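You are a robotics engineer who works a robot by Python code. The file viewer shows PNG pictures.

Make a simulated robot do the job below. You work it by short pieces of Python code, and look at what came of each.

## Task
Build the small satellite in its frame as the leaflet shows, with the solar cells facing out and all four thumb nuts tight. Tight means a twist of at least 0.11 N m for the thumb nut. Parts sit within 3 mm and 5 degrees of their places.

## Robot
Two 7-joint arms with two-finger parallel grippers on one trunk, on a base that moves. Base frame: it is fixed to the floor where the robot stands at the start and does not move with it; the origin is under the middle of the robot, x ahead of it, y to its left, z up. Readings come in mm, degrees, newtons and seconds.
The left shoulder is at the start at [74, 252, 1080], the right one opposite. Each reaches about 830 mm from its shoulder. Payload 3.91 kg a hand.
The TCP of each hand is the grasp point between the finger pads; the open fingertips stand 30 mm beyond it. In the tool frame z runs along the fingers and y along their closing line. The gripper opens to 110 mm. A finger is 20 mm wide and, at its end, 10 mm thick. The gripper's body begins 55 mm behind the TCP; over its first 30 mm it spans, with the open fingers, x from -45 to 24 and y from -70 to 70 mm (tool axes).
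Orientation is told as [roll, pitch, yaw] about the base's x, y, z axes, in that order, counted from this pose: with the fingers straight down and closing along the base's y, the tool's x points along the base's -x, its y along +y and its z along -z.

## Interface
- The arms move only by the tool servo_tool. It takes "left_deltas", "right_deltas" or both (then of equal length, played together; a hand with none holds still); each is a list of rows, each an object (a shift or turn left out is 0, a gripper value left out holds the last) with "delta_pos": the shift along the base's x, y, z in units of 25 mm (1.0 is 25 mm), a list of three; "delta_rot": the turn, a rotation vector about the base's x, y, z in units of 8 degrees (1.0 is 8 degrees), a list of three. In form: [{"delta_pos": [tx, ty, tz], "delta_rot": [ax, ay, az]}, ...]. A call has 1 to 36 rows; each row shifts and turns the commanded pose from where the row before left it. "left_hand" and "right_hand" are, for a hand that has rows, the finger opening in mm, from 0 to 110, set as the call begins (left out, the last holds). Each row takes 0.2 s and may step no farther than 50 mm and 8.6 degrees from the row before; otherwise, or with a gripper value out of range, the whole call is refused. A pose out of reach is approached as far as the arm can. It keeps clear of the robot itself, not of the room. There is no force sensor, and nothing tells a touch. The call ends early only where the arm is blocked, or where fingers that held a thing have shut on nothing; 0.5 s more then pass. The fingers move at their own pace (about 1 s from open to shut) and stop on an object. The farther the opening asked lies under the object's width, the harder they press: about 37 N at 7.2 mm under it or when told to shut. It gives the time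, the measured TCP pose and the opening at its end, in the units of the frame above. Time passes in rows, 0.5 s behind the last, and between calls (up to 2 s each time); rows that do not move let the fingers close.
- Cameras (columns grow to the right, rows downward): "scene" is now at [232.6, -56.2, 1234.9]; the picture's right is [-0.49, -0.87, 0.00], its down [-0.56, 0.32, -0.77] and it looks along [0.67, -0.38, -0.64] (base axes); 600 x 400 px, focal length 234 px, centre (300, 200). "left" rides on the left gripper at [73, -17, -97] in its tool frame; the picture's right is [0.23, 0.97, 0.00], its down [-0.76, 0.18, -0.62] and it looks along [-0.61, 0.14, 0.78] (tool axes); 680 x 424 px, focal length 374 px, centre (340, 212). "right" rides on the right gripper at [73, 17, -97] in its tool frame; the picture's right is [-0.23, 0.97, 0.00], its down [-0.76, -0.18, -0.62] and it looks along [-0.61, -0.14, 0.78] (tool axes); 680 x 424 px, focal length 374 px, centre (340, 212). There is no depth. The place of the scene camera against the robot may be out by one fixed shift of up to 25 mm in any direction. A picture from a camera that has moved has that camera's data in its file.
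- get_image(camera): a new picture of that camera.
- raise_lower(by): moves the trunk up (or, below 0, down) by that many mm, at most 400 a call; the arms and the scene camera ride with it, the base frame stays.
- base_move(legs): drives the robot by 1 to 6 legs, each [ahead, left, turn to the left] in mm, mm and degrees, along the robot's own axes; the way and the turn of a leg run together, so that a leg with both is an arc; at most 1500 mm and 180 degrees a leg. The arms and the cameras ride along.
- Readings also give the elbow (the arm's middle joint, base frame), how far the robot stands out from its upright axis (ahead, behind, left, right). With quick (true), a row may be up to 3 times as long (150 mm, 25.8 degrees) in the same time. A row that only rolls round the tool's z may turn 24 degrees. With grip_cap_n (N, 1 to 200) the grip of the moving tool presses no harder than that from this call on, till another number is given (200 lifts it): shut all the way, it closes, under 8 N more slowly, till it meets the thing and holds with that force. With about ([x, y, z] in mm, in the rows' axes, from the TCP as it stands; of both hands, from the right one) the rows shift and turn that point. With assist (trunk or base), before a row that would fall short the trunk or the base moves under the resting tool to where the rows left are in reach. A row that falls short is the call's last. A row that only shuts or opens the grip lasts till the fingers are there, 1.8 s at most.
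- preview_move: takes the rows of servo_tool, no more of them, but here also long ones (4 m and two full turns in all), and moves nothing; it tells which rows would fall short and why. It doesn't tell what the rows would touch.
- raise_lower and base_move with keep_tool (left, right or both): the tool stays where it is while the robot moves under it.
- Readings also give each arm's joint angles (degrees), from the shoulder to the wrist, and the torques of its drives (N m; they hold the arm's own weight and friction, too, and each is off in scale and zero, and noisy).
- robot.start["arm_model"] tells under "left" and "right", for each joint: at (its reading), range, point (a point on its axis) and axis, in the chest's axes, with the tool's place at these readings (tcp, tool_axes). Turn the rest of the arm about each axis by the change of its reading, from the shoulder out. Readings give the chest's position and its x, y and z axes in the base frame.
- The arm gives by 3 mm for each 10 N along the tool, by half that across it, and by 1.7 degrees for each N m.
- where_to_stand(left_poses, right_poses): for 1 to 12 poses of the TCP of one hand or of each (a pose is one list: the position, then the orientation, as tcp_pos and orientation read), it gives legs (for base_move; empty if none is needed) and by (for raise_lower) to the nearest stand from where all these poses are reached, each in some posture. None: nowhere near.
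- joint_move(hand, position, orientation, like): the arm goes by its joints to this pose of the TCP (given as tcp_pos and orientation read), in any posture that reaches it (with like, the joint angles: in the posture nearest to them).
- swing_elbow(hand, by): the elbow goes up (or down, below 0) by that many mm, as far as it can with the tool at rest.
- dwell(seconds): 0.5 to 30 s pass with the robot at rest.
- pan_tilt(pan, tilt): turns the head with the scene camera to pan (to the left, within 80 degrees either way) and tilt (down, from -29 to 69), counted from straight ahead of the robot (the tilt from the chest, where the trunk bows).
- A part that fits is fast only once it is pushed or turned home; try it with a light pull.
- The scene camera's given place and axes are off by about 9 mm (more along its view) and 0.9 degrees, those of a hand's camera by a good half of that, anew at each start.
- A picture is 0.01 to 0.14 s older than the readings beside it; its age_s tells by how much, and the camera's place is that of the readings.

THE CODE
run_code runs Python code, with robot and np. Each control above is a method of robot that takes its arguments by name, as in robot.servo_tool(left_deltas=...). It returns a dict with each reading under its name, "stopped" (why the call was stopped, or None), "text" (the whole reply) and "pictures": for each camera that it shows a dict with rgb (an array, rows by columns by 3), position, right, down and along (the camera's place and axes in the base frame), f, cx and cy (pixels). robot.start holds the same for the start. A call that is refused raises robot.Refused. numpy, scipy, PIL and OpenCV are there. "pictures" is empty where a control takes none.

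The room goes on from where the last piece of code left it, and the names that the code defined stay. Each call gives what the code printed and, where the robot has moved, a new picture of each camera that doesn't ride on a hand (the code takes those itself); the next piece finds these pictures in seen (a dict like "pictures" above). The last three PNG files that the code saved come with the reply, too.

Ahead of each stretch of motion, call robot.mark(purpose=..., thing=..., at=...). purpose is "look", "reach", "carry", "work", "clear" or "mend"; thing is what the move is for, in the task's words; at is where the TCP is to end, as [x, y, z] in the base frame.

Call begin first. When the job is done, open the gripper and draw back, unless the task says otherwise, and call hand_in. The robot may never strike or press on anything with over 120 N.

Request:
begin()

```text
The code runs in /workdir/runs/start0.
t: 0.0
left_tcp_pos: [432.5, -5.8, 1133.2]
left_orientation: [0.0, 0.0, 0.1]
left_width: 109.8
left_joint angles: [137.3, 7.4, -66.6, 87.7, -73.3, 115.2, -92.6]
left_joint torques: [16.14, 0.75, 7.46, -2.42, -0.18, 0.08, 0.09]
left_elbow: [390.3, 267.6, 1185.2]
right_tcp_pos: [403.5, -469.6, 1219.7]
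right_orientation: [-0.1, 0.0, -0.1]
right_width: 110.2
right_joint angles: [27.6, 130.2, 22.4, 84.6, 130.4, -107.0, 10.4]
right_joint torques: [7.96, 12.28, 5.58, -4.4, -0.02, -0.04, -0.14]
right_elbow: [111.7, -501.5, 1300.7]
trunk travel left (down, up): [-344.0, 170.0]
robot x, y, heading: [2.1, -0.7, 0.0]
stands out: [484.0, 308.0, 336.0, 574.0]
chest position: [56.6, -0.1, 1090.6]
chest axes: [[0.8561, 0.0, -0.5168], [0.0, 1.0, 0.0], [0.5168, 0.0, 0.8561]]
head pan, tilt: [-29.6, 40.1]
at 0 s; pictures: scene
```

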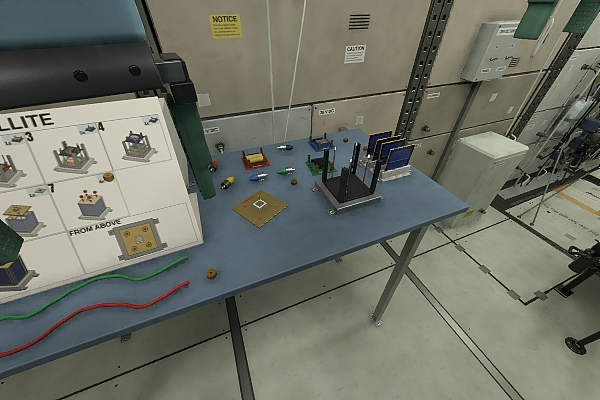

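```python
from PIL import Image
import json
print({k:v for k,v in robot.start.items() if k not in('pictures','text')})
def save(p,name,scale=2,crop=None):
    im=Image.fromarray(np.asarray(p['rgb'] if isinstance(p,dict) else p).astype('uint8'))
    if crop: im=im.crop(crop)
    im=im.resize((int(im.width*scale),int(im.height*scale)),Image.LANCZOS); im.save(name)
P={}
for c in ['scene','left','right']:
    r=robot.get_image(camera=c); P[c]=r['pictures'][c]; save(P[c],c+'.png')
    print({k:v for k,v in P[c].items() if k!='rgb'})
```

```text
{'stopped': None, 't': 0.0, 'left_tcp_pos': [432.5, -5.8, 1133.2], 'left_orientation': [0.0, 0.0, 0.1], 'left_width': 109.8, 'left_joint angles': [137.3, 7.4, -66.6, 87.7, -73.3, 115.2, -92.6], 'left_joint torques': [16.14, 0.75, 7.46, -2.42, -0.18, 0.08, 0.09], 'left_elbow': [390.3, 267.6, 1185.2], 'right_tcp_pos': [403.5, -469.6, 1219.7], 'right_orientation': [-0.1, 0.0, -0.1], 'right_width': 110.2, 'right_joint angles': [27.6, 130.2, 22.4, 84.6, 130.4, -107.0, 10.4], 'right_joint torques': [7.96, 12.28, 5.58, -4.4, -0.02, -0.04, -0.14], 'right_elbow': [111.7, -501.5, 1300.7], 'trunk travel left (down, up)': [-344.0, 170.0], 'robot x, y, heading': [2.1, -0.7, 0.0], 'stands out': [484.0, 308.0, 336.0, 574.0], 'chest position': [56.6, -0.1, 1090.6], 'chest axes': [[0.8561, 0.0, -0.5168], [0.0, 1.0, 0.0], [0.5168, 0.0, 0.8561]], 'head pan, tilt': [-29.6, 40.1], 'arm_model': {'left': {'at': [137.34, 7.37, -66.58, 87.69, -73.31, 115.16, -92.55], 'range': [[-66.0, 170.0], [-23.0, 147.0], [-147.0, 147.0], [2.0, 144.0], [-164.0, 164.0], [-115.0, 115.0], [-172.0, 172.0]], 'point': [[20.0, 182.0, 0.0], [20.0, 252.0, 0.0], [87.1, 264.8, 72.8], [237.3, 267.4, 253.4], [239.5, 183.5, 312.7], [200.8, -5.4, 393.1], [229.2, -5.4, 346.0]], 'axis': [[0.0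, -1.0, 0.0], [-0.7353, 0.0, 0.6777], [-0.6721, -0.1283, -0.7293], [0.7093, -0.3942, -0.5844], [0.1852, 0.9041, -0.385], [0.8552, 0.0447, 0.5164], [-0.5169, 0.0002, 0.856]], 'slides': [False, False, False, False, False, False, False], 'tcp': [299.0, -5.4, 230.4], 'tool_axes': [[-0.856, -0.0002, -0.5169], [0.0, 1.0, -0.0002], [0.5169, -0.0002, -0.856]]}, 'right': {'at': [27.65, 130.21, 22.37, 84.57, 130.39, -107.05, 10.39], 'range': [[-66.0, 170.0], [-23.0, 147.0], [-147.0, 147.0], [2.0, 144.0], [-164.0, 164.0], [-115.0, 115.0], [-172.0, 172.0]], 'point': [[20.0, -182.0, 0.0], [20.0, -252.0, 0.0], [-9.9, -328.3, 57.1], [-59.2, -498.8, 210.9], [-5.9, -505.4, 298.5], [130.5, -469.4, 452.6], [159.0, -469.4, 405.6]], 'axis': [[0.0, -1.0, 0.0], [-0.8858, 0.0, -0.464], [-0.2995, -0.7637, 0.5718], [-0.6648, 0.597, 0.449], [0.6529, 0.1723, 0.7376], [0.1544, -0.9836, 0.0932], [0.5176, 0.0002, -0.8556]], 'slides': [False, False, False, False, False, False, False], 'tcp': [228.9, -469.3, 290.1], 'tool_axes': [[-0.8556, 0.0, -0.5176], [-0.0001, 1.0, 0.0002], [0.5176, 0.0002, -0.8556]]}}}
{'position': array([ 232.6,  -56.2, 1234.9]), 'right': array([-0.4936, -0.8697,  0.    ]), 'down': array([-0.56  ,  0.3178, -0.7651]), 'along': array([ 0.6654, -0.3777, -0.6439]), 'f': 233.5, 'cx': 300.0, 'cy': 200.0, 'age_s': 0.029}
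{'position': array([ 358.3,  -22.7, 1230.9]), 'right': array([-2.272e-01,  9.738e-01,  3.000e-04]), 'down': array([0.7617, 0.1775, 0.6232]), 'along': array([ 0.6068,  0.1417, -0.7821]), 'f': 374.5, 'cx': 340.0, 'cy': 212.0, 'age_s': 0.021}
{'position': array([ 331.7, -454.2, 1316.1]), 'right': array([ 2.280e-01,  9.736e-01, -7.000e-04]), 'down': array([ 0.7603, -0.1776,  0.6248]), 'along': array([ 0.6082, -0.143 , -0.7808]), 'f': 374.5, 'cx': 340.0, 'cy': 212.0, 'age_s': 0.038}
at 0 s; pictures: scene.png, left.png, right.png
```

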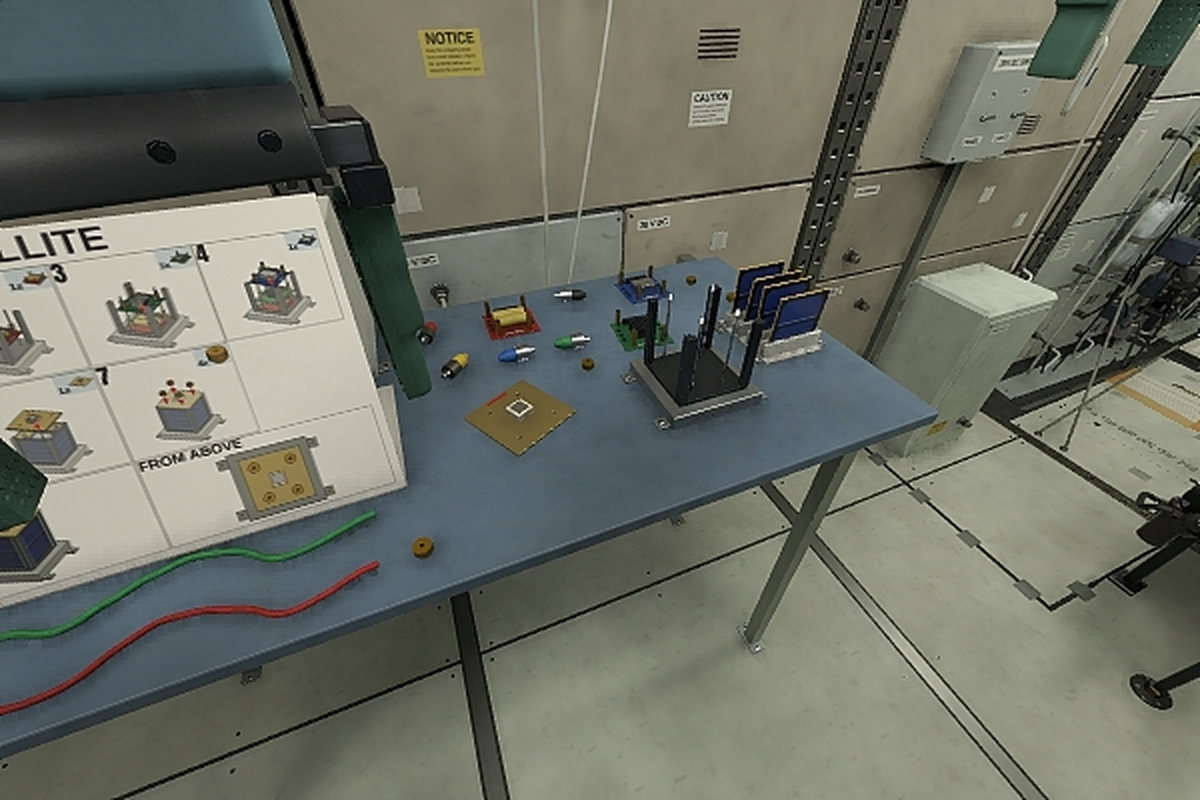

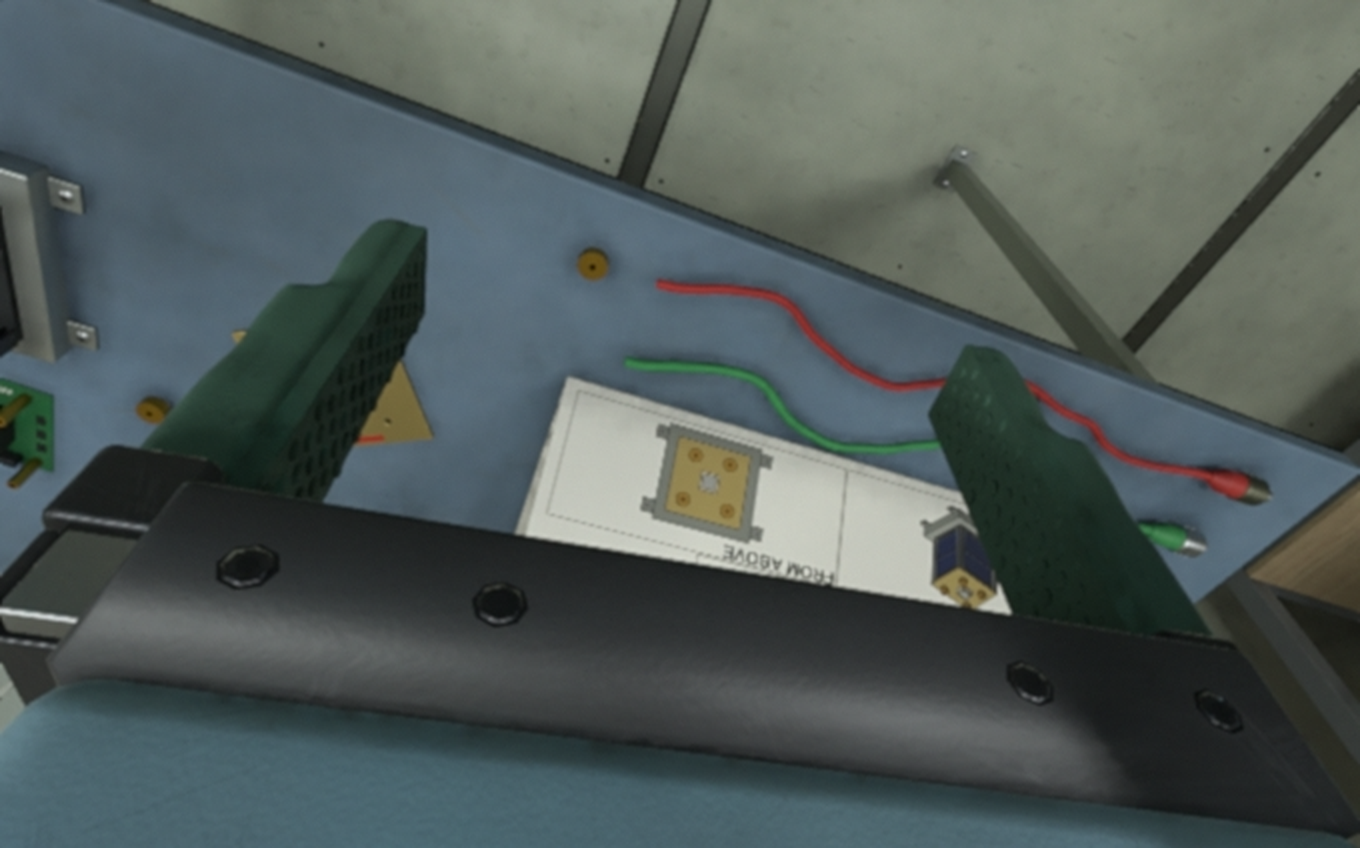

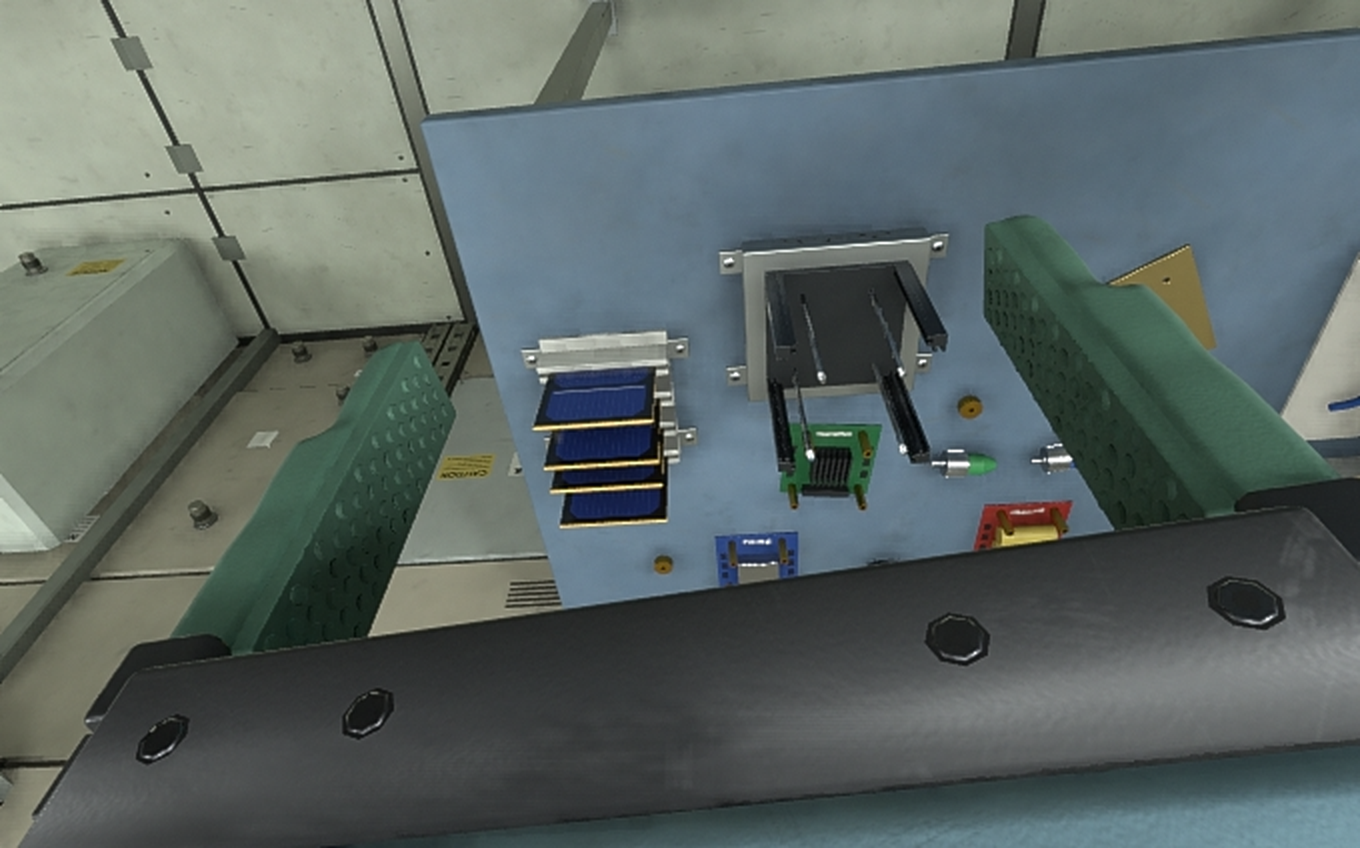

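```python
def ray(p,u,v):
    d=p['along']+p['right']*(u-p['cx'])/p['f']+p['down']*(v-p['cy'])/p['f']
    return np.array(p['position'],float),d/np.linalg.norm(d)
def tri(obs):
    A=np.zeros((3,3));b=np.zeros(3);R=[]
    for p,u,v in obs:
        o,d=ray(p,u,v);M=np.eye(3)-np.outer(d,d);A+=M;b+=M@o;R.append((o,M))
    x=np.linalg.solve(A,b)
    return x.round(1),[round(float(np.linalg.norm(M@(x-o))),1) for o,M in R]
def onz(p,u,v,z):
    o,d=ray(p,u,v);return (o+d*(z-o[2])/d[2]).round(1)
def proj(p,X):
    d=np.asarray(X,float)-p['position'];z=d@p['along']
    return np.stack([p['cx']+p['f']*(d@p['right'])/z,p['cy']+p['f']*(d@p['down'])/z],-1)
P0=dict(P)
print(tri([(P['scene'],211.3,272.5),(P['left'],296,133.5)]))
print(tri([(P['scene'],293.7,181),(P['left'],75,205.5),(P['right'],485.3,204.3)]))
print(tri([(P['scene'],469,208),(P['right'],211.5,62)]))
print(tri([(P['scene'],345.5,140),(P['right'],331.5,283.5)]))
robot.mark(purpose='look',thing='leaflet',at=[432.5,-5.8,1133.2])
r=robot.pan_tilt(pan=12,tilt=32)
print(r['text'])
S1=robot.get_image(camera='scene')['pictures']['scene'];save(S1,'s.png',2.5)
```

```text
(array([611.3, -27.8, 743.5]), [0.2, 0.2])
(array([ 742.3, -311.4,  829.5]), [10.9, 8.5, 5.6])
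(array([ 419.7, -644. ,  839.7]), [16.2, 16.2])
(array([ 846.3, -593.3,  855.1]), [4.7, 4.7])
t: 1.5
left_tcp_pos: [432.5, -5.8, 1133.2]
left_orientation: [0.0, 0.0, 0.1]
left_width: 109.8
left_joint angles: [137.3, 7.4, -66.6, 87.7, -73.3, 115.2, -92.6]
left_joint torques: [15.76, 0.84, 7.46, -2.37, -0.16, 0.06, 0.0]
left_elbow: [390.3, 267.6, 1185.2]
right_tcp_pos: [403.5, -469.6, 1219.6]
right_orientation: [-0.1, 0.0, -0.1]
right_width: 110.2
right_joint angles: [27.6, 130.2, 22.4, 84.6, 130.4, -107.0, 10.4]
right_joint torques: [8.1, 12.31, 5.31, -4.01, -0.04, -0.05, -0.09]
right_elbow: [111.7, -501.5, 1300.7]
trunk travel left (down, up): [-344.0, 170.0]
robot x, y, heading: [2.1, -0.7, 0.0]
stands out: [484.0, 308.0, 336.0, 574.0]
chest position: [56.6, -0.1, 1090.6]
chest axes: [[0.8561, 0.0, -0.5168], [0.0, 1.0, 0.0], [0.5168, 0.0, 0.8561]]
head pan, tilt: [12.0, 32.0]
at 1 s; pictures: scene, s.png
```

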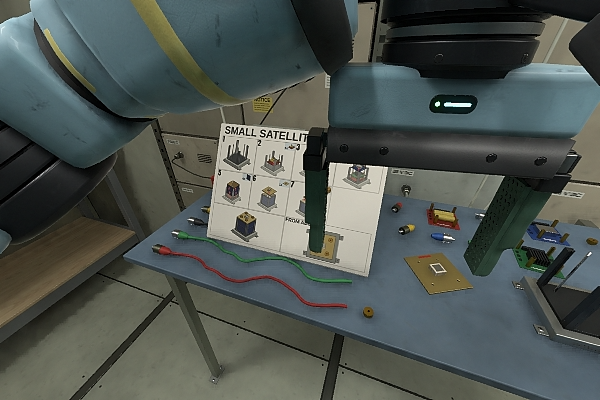

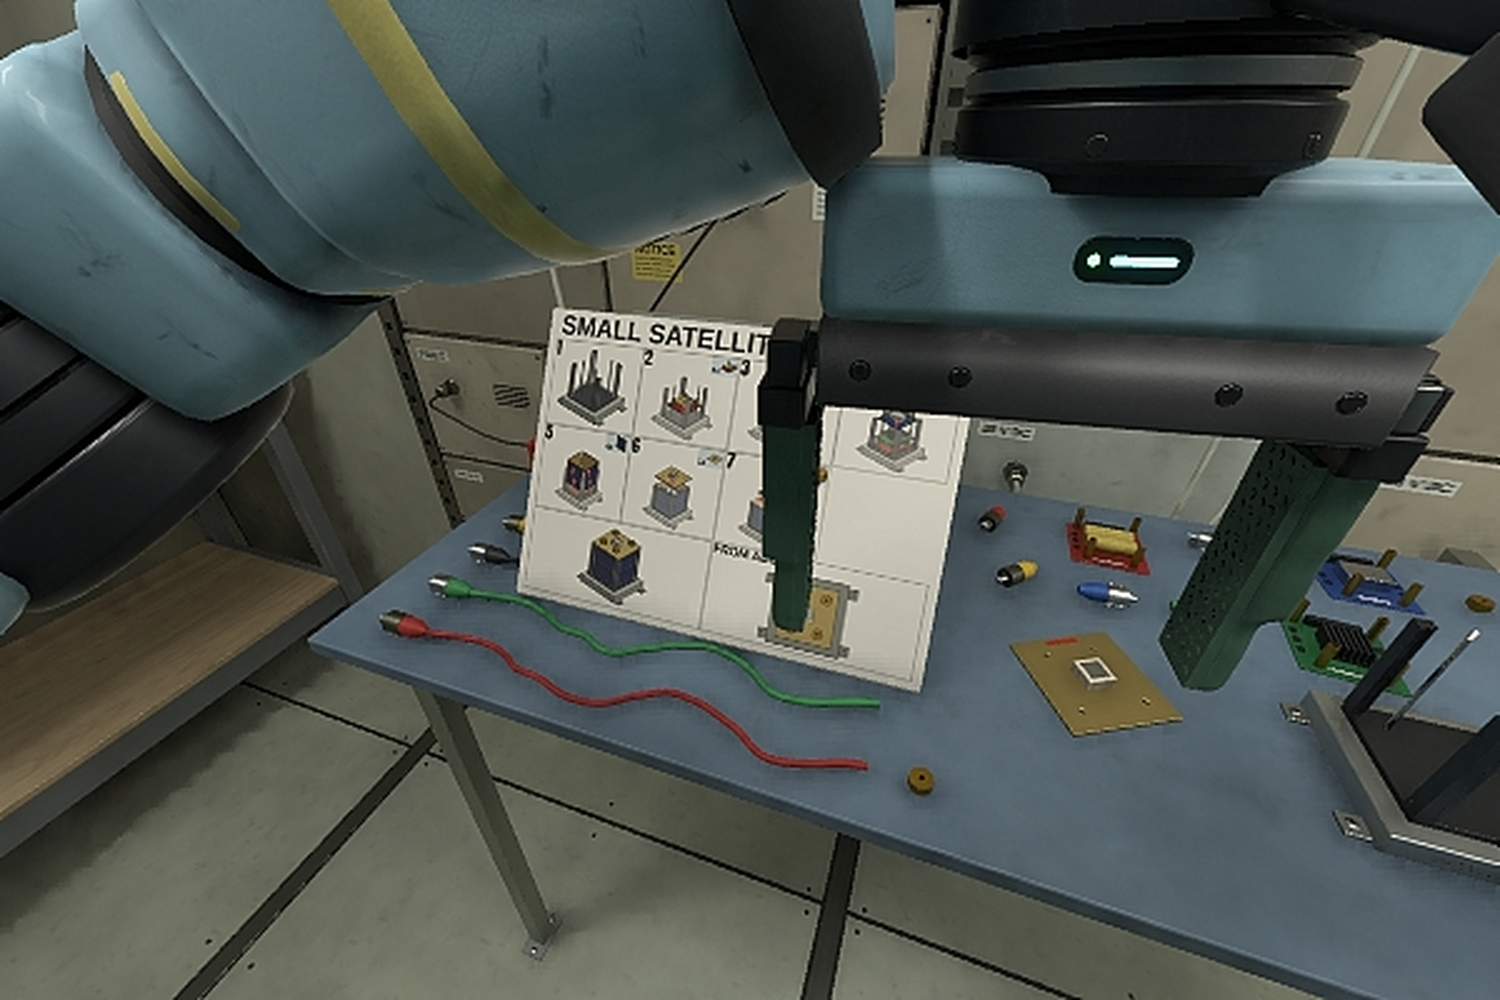

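```python
save(P0['scene'],'a.png',6,(0,90,215,310))
save(S1,'b.png',7,(200,115,400,285))
save(P0['scene'],'c.png',6,(200,120,430,240))
```

```text
at 1 s; pictures: a.png, b.png, c.png
```

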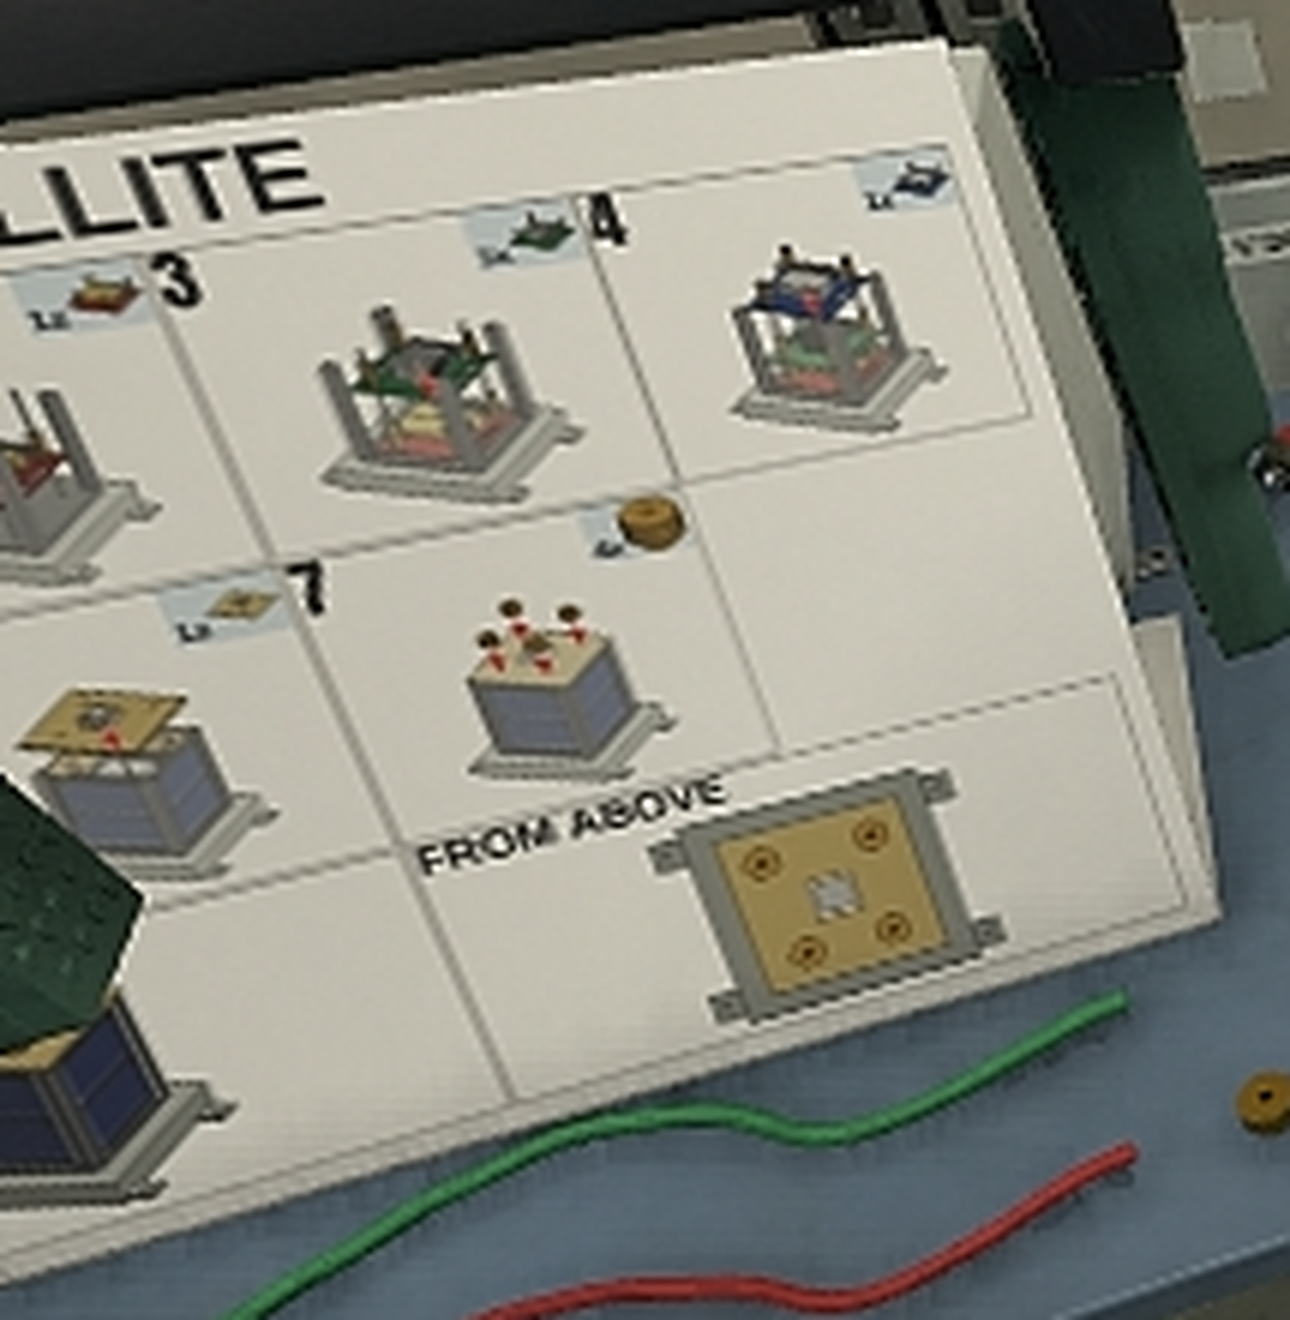

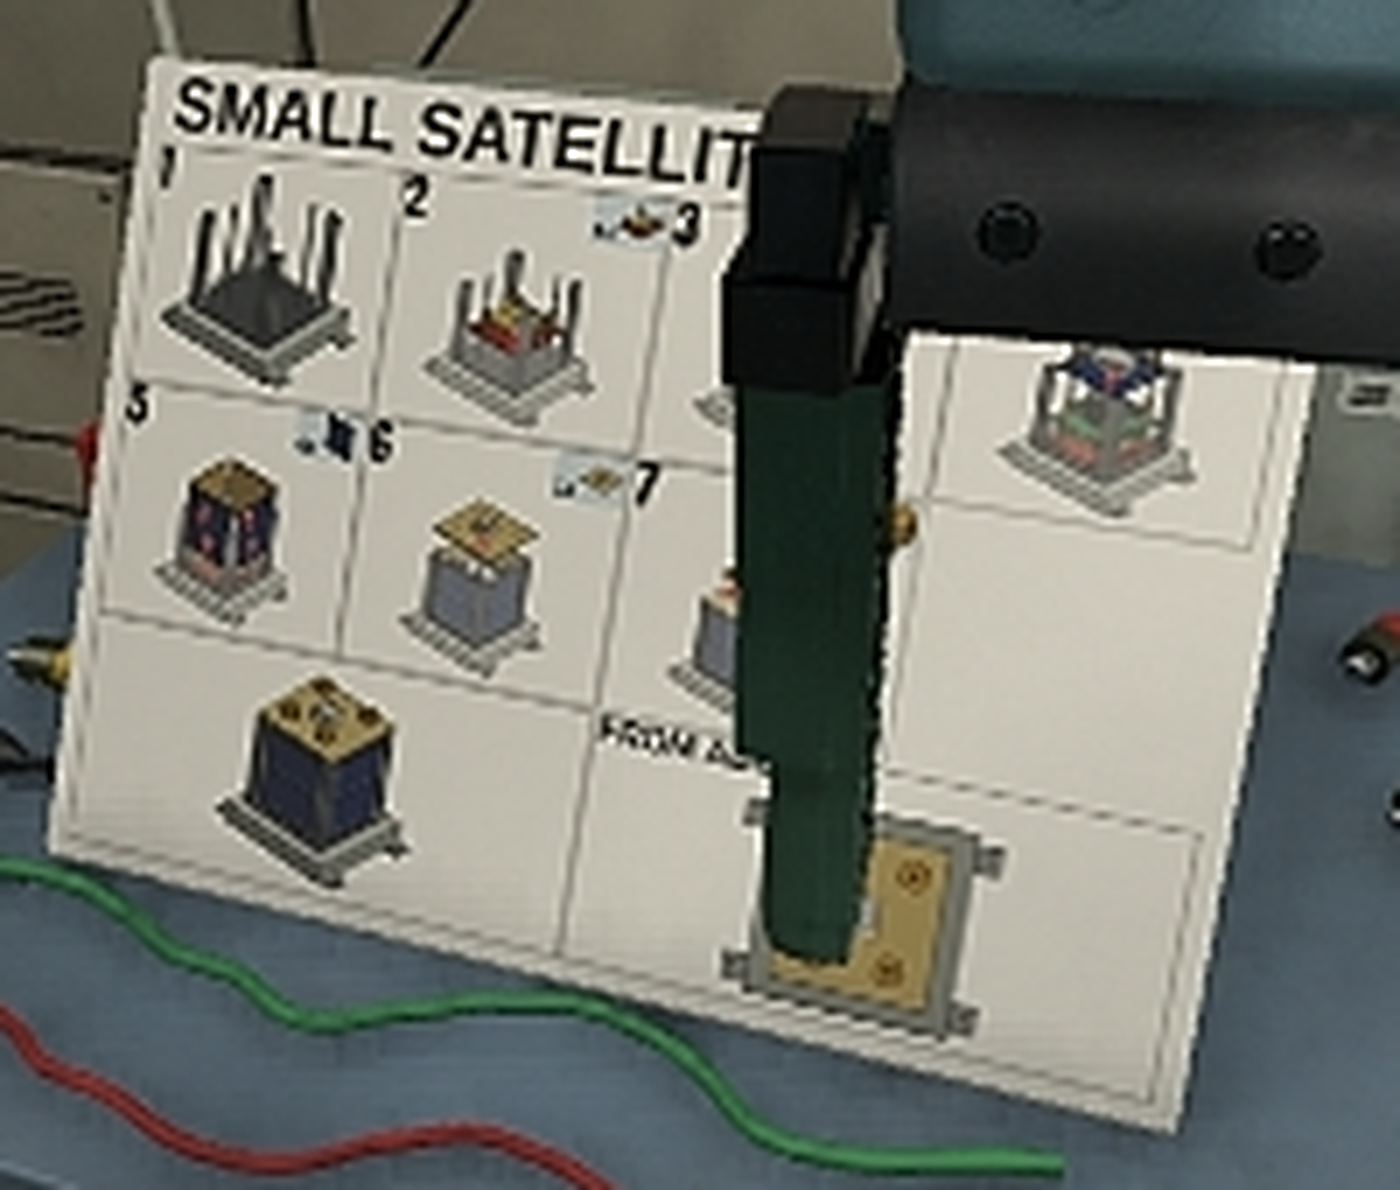

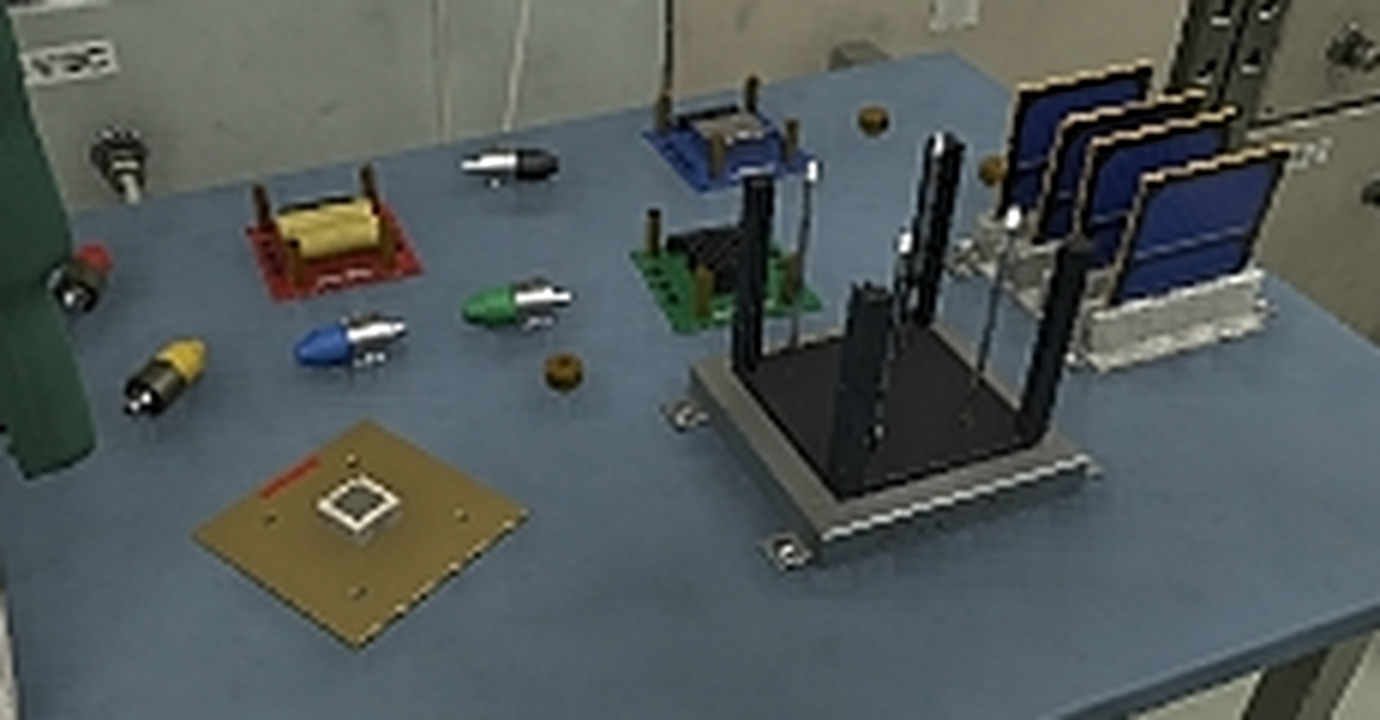

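```python
from PIL import ImageDraw
def zoom(p,crop,name,scale=6,grid=10,marks=None,gain=1.0):
    a=np.asarray(p['rgb'] if isinstance(p,dict) else p).astype(float)
    if gain!=1: a=255*(a/255)**(1/gain)
    im=Image.fromarray(a.clip(0,255).astype('uint8')).crop(crop)
    im=im.resize((int(im.width*scale),int(im.height*scale)),Image.BICUBIC)
    d=ImageDraw.Draw(im)
    if grid:
        for x in range(-(-crop[0]//grid)*grid,crop[2],grid):
            X=(x-crop[0])*scale; d.line([X,0,X,8],fill='yellow'); d.text((X+2,8),str(x),fill='yellow')
        for y in range(-(-crop[1]//grid)*grid,crop[3],grid):
            Y=(y-crop[1])*scale; d.line([0,Y,8,Y],fill='yellow'); d.text((10,Y-4),str(y),fill='yellow')
    if marks is not None:
        for u,v in marks:
            X=(u-crop[0])*scale;Y=(v-crop[1])*scale
            d.line([X-5,Y,X+5,Y],fill='magenta');d.line([X,Y-5,X,Y+5],fill='magenta')
    if name: im.save(name)
    return im
print(tri([(P['left'],75.5,205),(P['right'],485.3,204)]))
print(tri([(P['left'],33,97),(P['right'],469,122)]))
print(tri([(P['left'],41,167.5),(P['right'],462,181.5)]))
zoom(P0['right'],(250,100,500,300),'a.png',6,gain=1.3)
zoom(P0['left'],(310,200,400,280),'b.png',10)
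```

```text
(array([ 750.4, -306.8,  822.2]), [3.3, 3.3])
(array([ 600.5, -327.9,  814.1]), [2.5, 2.5])
(array([ 699.9, -341.6,  816.9]), [3.4, 3.4])
at 1 s; pictures: a.png, b.png
```

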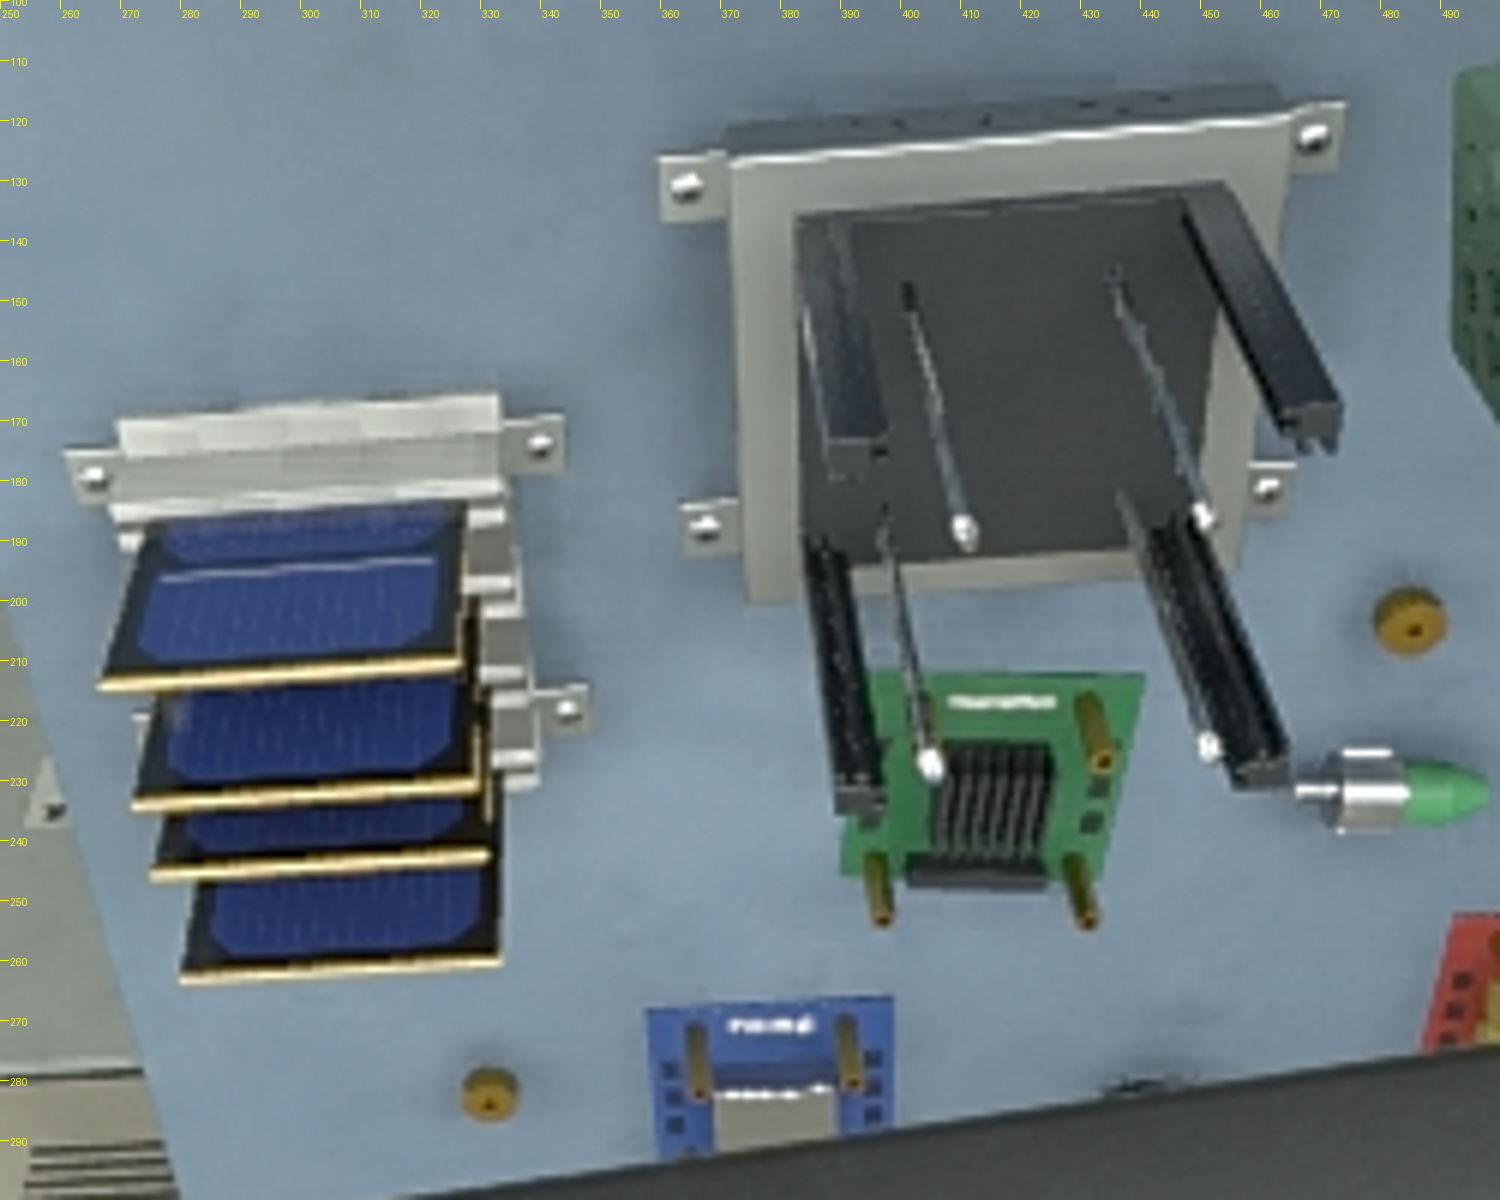

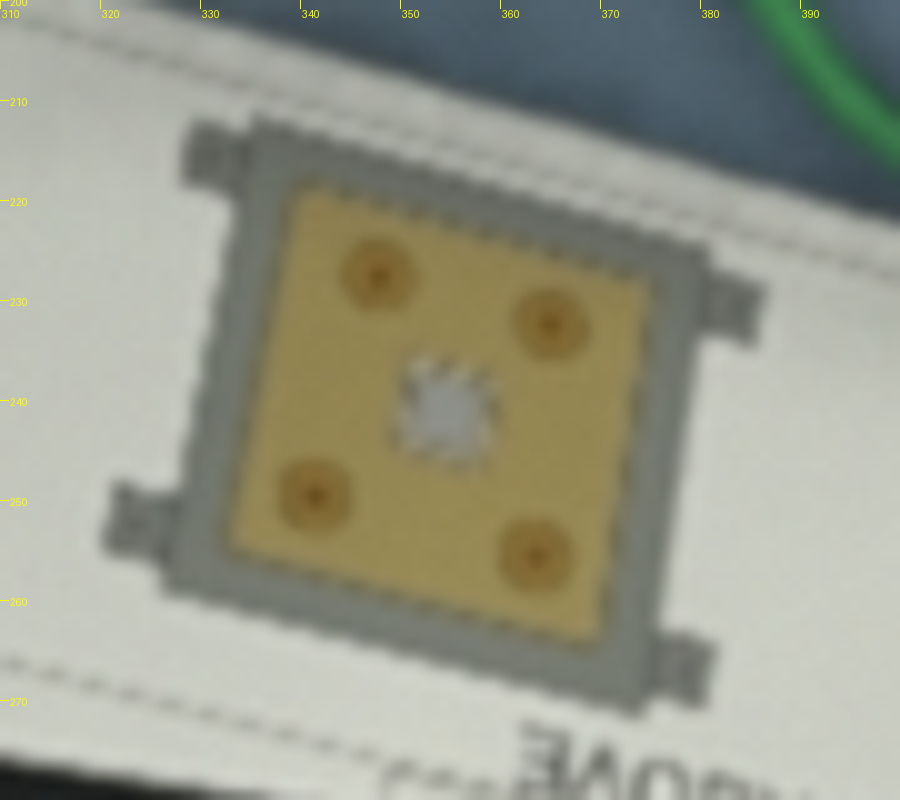

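```python
p=P0['right'];Z=813
for n,(u,v,z) in dict(corner=(211.5,62,Z),edge=(679,19,Z),side=(282,303,Z),f1=(364.5,131,Z+3),f2=(469,123,Z+3),f3=(461.5,181.5,Z+3),f4=(367.5,187.5,Z+3),r1=(265.5,179.5,Z+3),r2=(340,174,Z+3),r3=(344.5,218,Z+3),nut=(331.5,283,Z+10),nut2=(485.5,204,Z+10),b1=(357.5,268,Z),b2=(399,266,Z),g1=(441,212,Z),g2=(433.5,246,Z),g3=(390,245.5,Z),red1=(492,252,Z),red2=(536,250,Z),lid=(594,122,Z)).items(): print(n,onz(p,u,v,z))
p=P0['left']
for n,(u,v,z) in dict(nut=(296,133.5,Z+10),leaf=(284,189,Z),e1=(70,0,Z),e2=(679,235,Z),leg=(478,84,0)).items(): print(n,onz(p,u,v,z))
p=P0['scene']
for n,(u,v,z) in dict(nut=(211.3,272.5,Z+10),nut2=(293.7,181,Z+10),nut3=(345.5,140,Z+10),nut4=(366,148,Z+10),corner=(469,208,Z),red=(256,161,Z),blue=(322,144,Z),green=(321,166,Z),lid=(260,208,Z),leg=(376,320,0),leg2=(339,260,0)).items(): print(n,onz(p,u,v,z))
print(robot.where_to_stand(right_poses=[[950,-550,845,0,0,0],[900,-260,845,0,0,0],[640,-420,1050,0,0,0],[550,-30,845,0,0,0]]))
```

```text
corner [ 441.7 -652.3  813. ]
edge [524.5 -75.8 813. ]
side [ 937.8 -723.8  813. ]
f1 [ 582.1 -476.5  816. ]
f2 [ 604. -328.  816.]
f3 [ 704.6 -341.6  816. ]
f4 [ 681.8 -490.6  816. ]
r1 [ 629.3 -646.6  816. ]
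r2 [ 646.3 -528.2  816. ]
r3 [ 736.  -541.2  816. ]
nut [ 888.  -602.2  823. ]
nut2 [ 754.1 -305.8  823. ]
b1 [ 867.8 -545.   813. ]
b2 [ 880.6 -465.3  813. ]
g1 [ 763.1 -377.2  813. ]
g2 [ 841.7 -395.9  813. ]
g3 [ 822.1 -474.3  813. ]
red1 [ 882.4 -290.   813. ]
red2 [ 895.7 -209.9  813. ]
lid [ 645.  -151.7  813. ]
nut [570.  -27.1 823. ]
leaf [660.9 -30.2 813. ]
e1 [ 483.3 -266.   813. ]
e2 [610.  558.5 813. ]
leg [683.3 521.5   0. ]
nut [549.9 -32.2 823. ]
nut2 [ 745.5 -325.4  823. ]
nut3 [ 889.3 -635.3  823. ]
nut4 [ 798.5 -660.2  823. ]
corner [ 414.5 -683.4  813. ]
red [ 929.  -274.4  813. ]
blue [ 922.8 -547.2  813. ]
green [ 789.2 -454.1  813. ]
lid [ 692.7 -193.3  813. ]
leg [ 490.9 -648.5    0. ]
leg2 [ 877.7 -704.6    0. ]
{'stopped': None, 'text': 'legs: [[300.0, -225.0, 0.0], [0.0, 0.0, 15.0]]\nby: 0.0', 'legs': [[300.0, -225.0, 0.0], [0.0, 0.0, 15.0]], 'by': 0.0, 'pictures': {}}
at 1 s; pictures: scene
```

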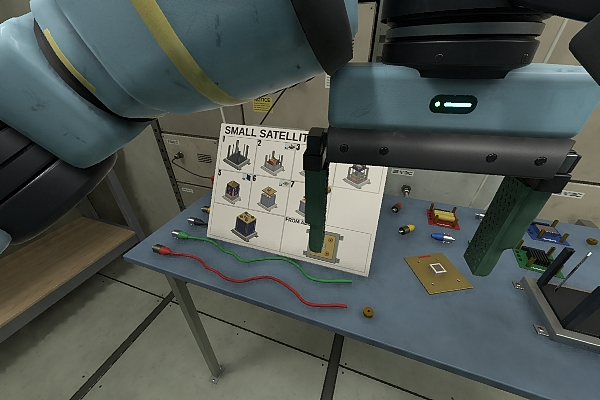

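```python
from scipy.spatial.transform import Rotation as Rot
from scipy.optimize import least_squares
AM=robot.start['arm_model']
R0=np.diag([-1.,1,-1])
def o2R(o): return Rot.from_euler('xyz',o,degrees=True).as_matrix()@R0
def R2o(R): return Rot.from_matrix(R@R0).as_euler('xyz',degrees=True)
def Rz(a): return Rot.from_euler('z',a,degrees=True).as_matrix()
def fk(h,q,cp,cR,all=False):
    m=AM[h];R=np.eye(3);t=np.zeros(3);pts=[]
    for i in range(7):
        a=np.array(m['axis'][i]);p=np.array(m['point'][i])
        pts.append(cp+cR@(R@p+t))
        Ri=Rot.from_rotvec(a/np.linalg.norm(a)*np.radians(q[i]-m['at'][i])).as_matrix()
        t=R@(p-Ri@p)+t;R=R@Ri
    P_=cp+cR@(R@np.array(m['tcp'])+t);RR=cR@R@np.array(m['tool_axes']).T
    return (P_,RR,pts) if all else (P_,RR)
cp0=np.array(robot.start['chest position']);cR0=np.array(robot.start['chest axes']).T
for h in AM:
    a,b,c=fk(h,AM[h]['at'],cp0,cR0,True);print(a,R2o(b),np.round(c))
def ik(h,pos,ori,q0,cp,cR,w=0.02):
    rg=np.array(AM[h]['range']);Rt=o2R(ori);q0=np.clip(q0,rg[:,0]+3.1,rg[:,1]-3.1)
    def f(q):
        p,R=fk(h,q,cp,cR)
        return np.r_[p-pos,Rot.from_matrix(R@Rt.T).as_rotvec()*200,w*(q-q0)]
    s=least_squares(f,q0,bounds=(rg[:,0]+3,rg[:,1]-3),max_nfev=40)
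    return s.x.round(0),round(float(np.linalg.norm(s.fun[:6])),1)
T=dict(red=([930,-255,850],-9),green=([793,-425,850],-13),blue=([915,-510,850],-9),frH=([643,-409,1000],-8),frL=([643,-409,900],-8),frA=([600,-403,1080],82),frB=([690,-415,1080],-98),frB2=([690,-415,1080],82),rackA=([640,-587,950],82),rackB=([730,-600,950],-98),rackC=([730,-600,1080],82),nut=([888,-602,848],0),nutL=([570,-27,848],30),lid=([700,-185,850],30))
for (bx,by,bh) in [(280,-225,0),(250,-300,-8),(260,-330,10)]:
    cp=np.array([bx,by,0])+Rz(bh)@cp0;cR=Rz(bh)@cR0;print(bx,by,bh)
    for n,(p,y) in T.items(): print('  ',n,*ik('right',np.array(p),[0,0,y],np.array([50,60,0,70,100,-60,0.]),cp,cR))
```

```text
[ 431.64462   -5.5     1133.32224] [-0.01063569 -0.00786588  0.00869149] [[  74.  182. 1080.]
 [  74.  252. 1080.]
 [ 169.  265. 1108.]
 [ 391.  267. 1185.]
 [ 423.  183. 1235.]
 [ 432.   -6. 1323.]
 [ 432.   -6. 1268.]]
[ 402.48497 -469.4     1220.65909] [ 0.01211534 -0.0540472  -0.00051453] [[  74. -182. 1080.]
 [  74. -252. 1080.]
 [  78. -328. 1145.]
 [ 115. -499. 1302.]
 [ 206. -506. 1349.]
 [ 402. -470. 1411.]
 [ 402. -470. 1356.]]
280 -225 0
   red [ 104.   -5.  -53.   42.   50. -101.   47.] 0.0
   green [  87.   34.  -51.  103.   66. -112.   68.] 0.0
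   blue [  94.   28.  -44.   68.   54. -108.   34.] 0.0
   frH [ 115.   44.  -60.  132.  105. -112.   97.] 0.0
   frL [  94.   44.  -58.  136.   85. -112.   93.] 0.0
   frA [ 131.   42.  -59.  131.  122. -112.   15.] 0.0
   frB [155.  45. -95. 116. 120. -97. 169.] 0.1
   frB2 [ 133.   43.  -69.  116.  112. -112.   -3.] 0.0
   rackA [ 18. 111.  16. 133. 106. -78. -36.] 0.0
   rackB [  93.   66.  -45.  114.   87. -112.  141.] 0.0
   rackC [ 144.   66.  -86.  105.  107. -112.  -40.] 0.1
   nut [  90.   39.  -41.   73.   58. -108.   18.] 0.0
   nutL [110. -20. -90.  91.  79. -93.  80.] 7.3
   lid [  94.    4.  -69.  101.   65. -112.   57.] 0.0
250 -300 -8
   red [117. -20. -90.  26.  86. -76.  47.] 55.0
   green [  95.   10.  -57.   82.   58. -110.   63.] 0.1
   blue [107.   0. -52.  33.  50. -98.  27.] 0.0
   frH [ 117.   20.  -66.  114.   96. -112.   94.] 0.0
   frL [ 101.   20.  -67.  117.   79. -112.   91.] 0.0
   frA [ 130.   19.  -64.  114.  111. -112.   12.] 0.0
   frB [145.  21. -86.  97. 114. -99. 169.] 0.1
   frB2 [ 131.   18.  -69.   97.  104. -112.   -6.] 0.0
   rackA [ 104.   49.  -57.  123.   91. -112.  -19.] 0.0
   rackB [ 107.   42.  -60.  103.   83. -112.  147.] 0.0
   rackC [ 134.   41.  -76.   93.  102. -112.  -34.] 0.0
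   nut [ 102.   15.  -50.   51.   53. -103.   17.] 0.0
   nutL [108. -20. -90.  88.  76. -76.  69.] 91.9
   lid [  96.  -20.  -68.   70.   56. -108.   42.] 0.0
260 -330 10
   red [109.  -9. -52.  28.  48. -96.  49.] 0.0
   green [  88.   33.  -53.  104.   66. -112.   80.] 0.0
   blue [  91.   31.  -42.   76.   55. -110.   46.] 0.0
   frH [ 116.   36.  -62.  130.  103. -112.  113.] 0.0
   frL [  97.   37.  -62.  133.   84. -112.  109.] 0.0
   frA [ 130.   32.  -59.  128.  120. -112.   32.] 0.0
   frB [ 167.   38. -112.  112.  128.  -86.  169.] 20.2
   frB2 [ 132.   38.  -68.  115.  111. -112.   11.] 0.0
   rackA [  80.   71.  -30.  141.   98. -112.   -7.] 0.1
   rackB [ 11. 136.  10. 123. 122. -56. 144.] 0.1
   rackC [ 144.   67.  -83.  113.  111. -112.  -21.] 0.1
   nut [  84.   44.  -37.   84.   60. -110.   33.] 0.0
   nutL [112. -20. -90.  78.  81. -85.  78.] 33.5
   lid [  94.   -2.  -65.   88.   60. -112.   58.] 0.0
at 1 s; pictures: none, as the robot has not moved
```

```python
robot.mark(purpose='look',thing='frame and floor ahead',at=[403.5,-469.6,1219.7])
r=robot.pan_tilt(pan=-28,tilt=58)
S2=robot.get_image(camera='scene')['pictures']['scene'];save(S2,'s.png',2.5)
print({k:v for k,v in S2.items() if k!='rgb'})
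for by in [0]:
  print(robot.where_to_stand(right_poses=[[930,-255,845,0,0,-9],[915,-510,845,0,0,-9],[888,-602,845,0,0,0],[600,-403,1080,0,0,82],[730,-600,950,0,0,-98],[640,-455,1080,0,0,172]])['text'])
```

```text
{'position': array([ 212. ,  -41.8, 1202.9]), 'right': array([-0.4701, -0.8826,  0.    ]), 'down': array([-0.7486,  0.3987, -0.5297]), 'along': array([ 0.4676, -0.249 , -0.8482]), 'f': 233.5, 'cx': 300.0, 'cy': 200.0, 'age_s': 0.02}
legs: [[375.0, -75.0, 0.0]]
by: -100.0
at 3 s; pictures: scene, s.png
```

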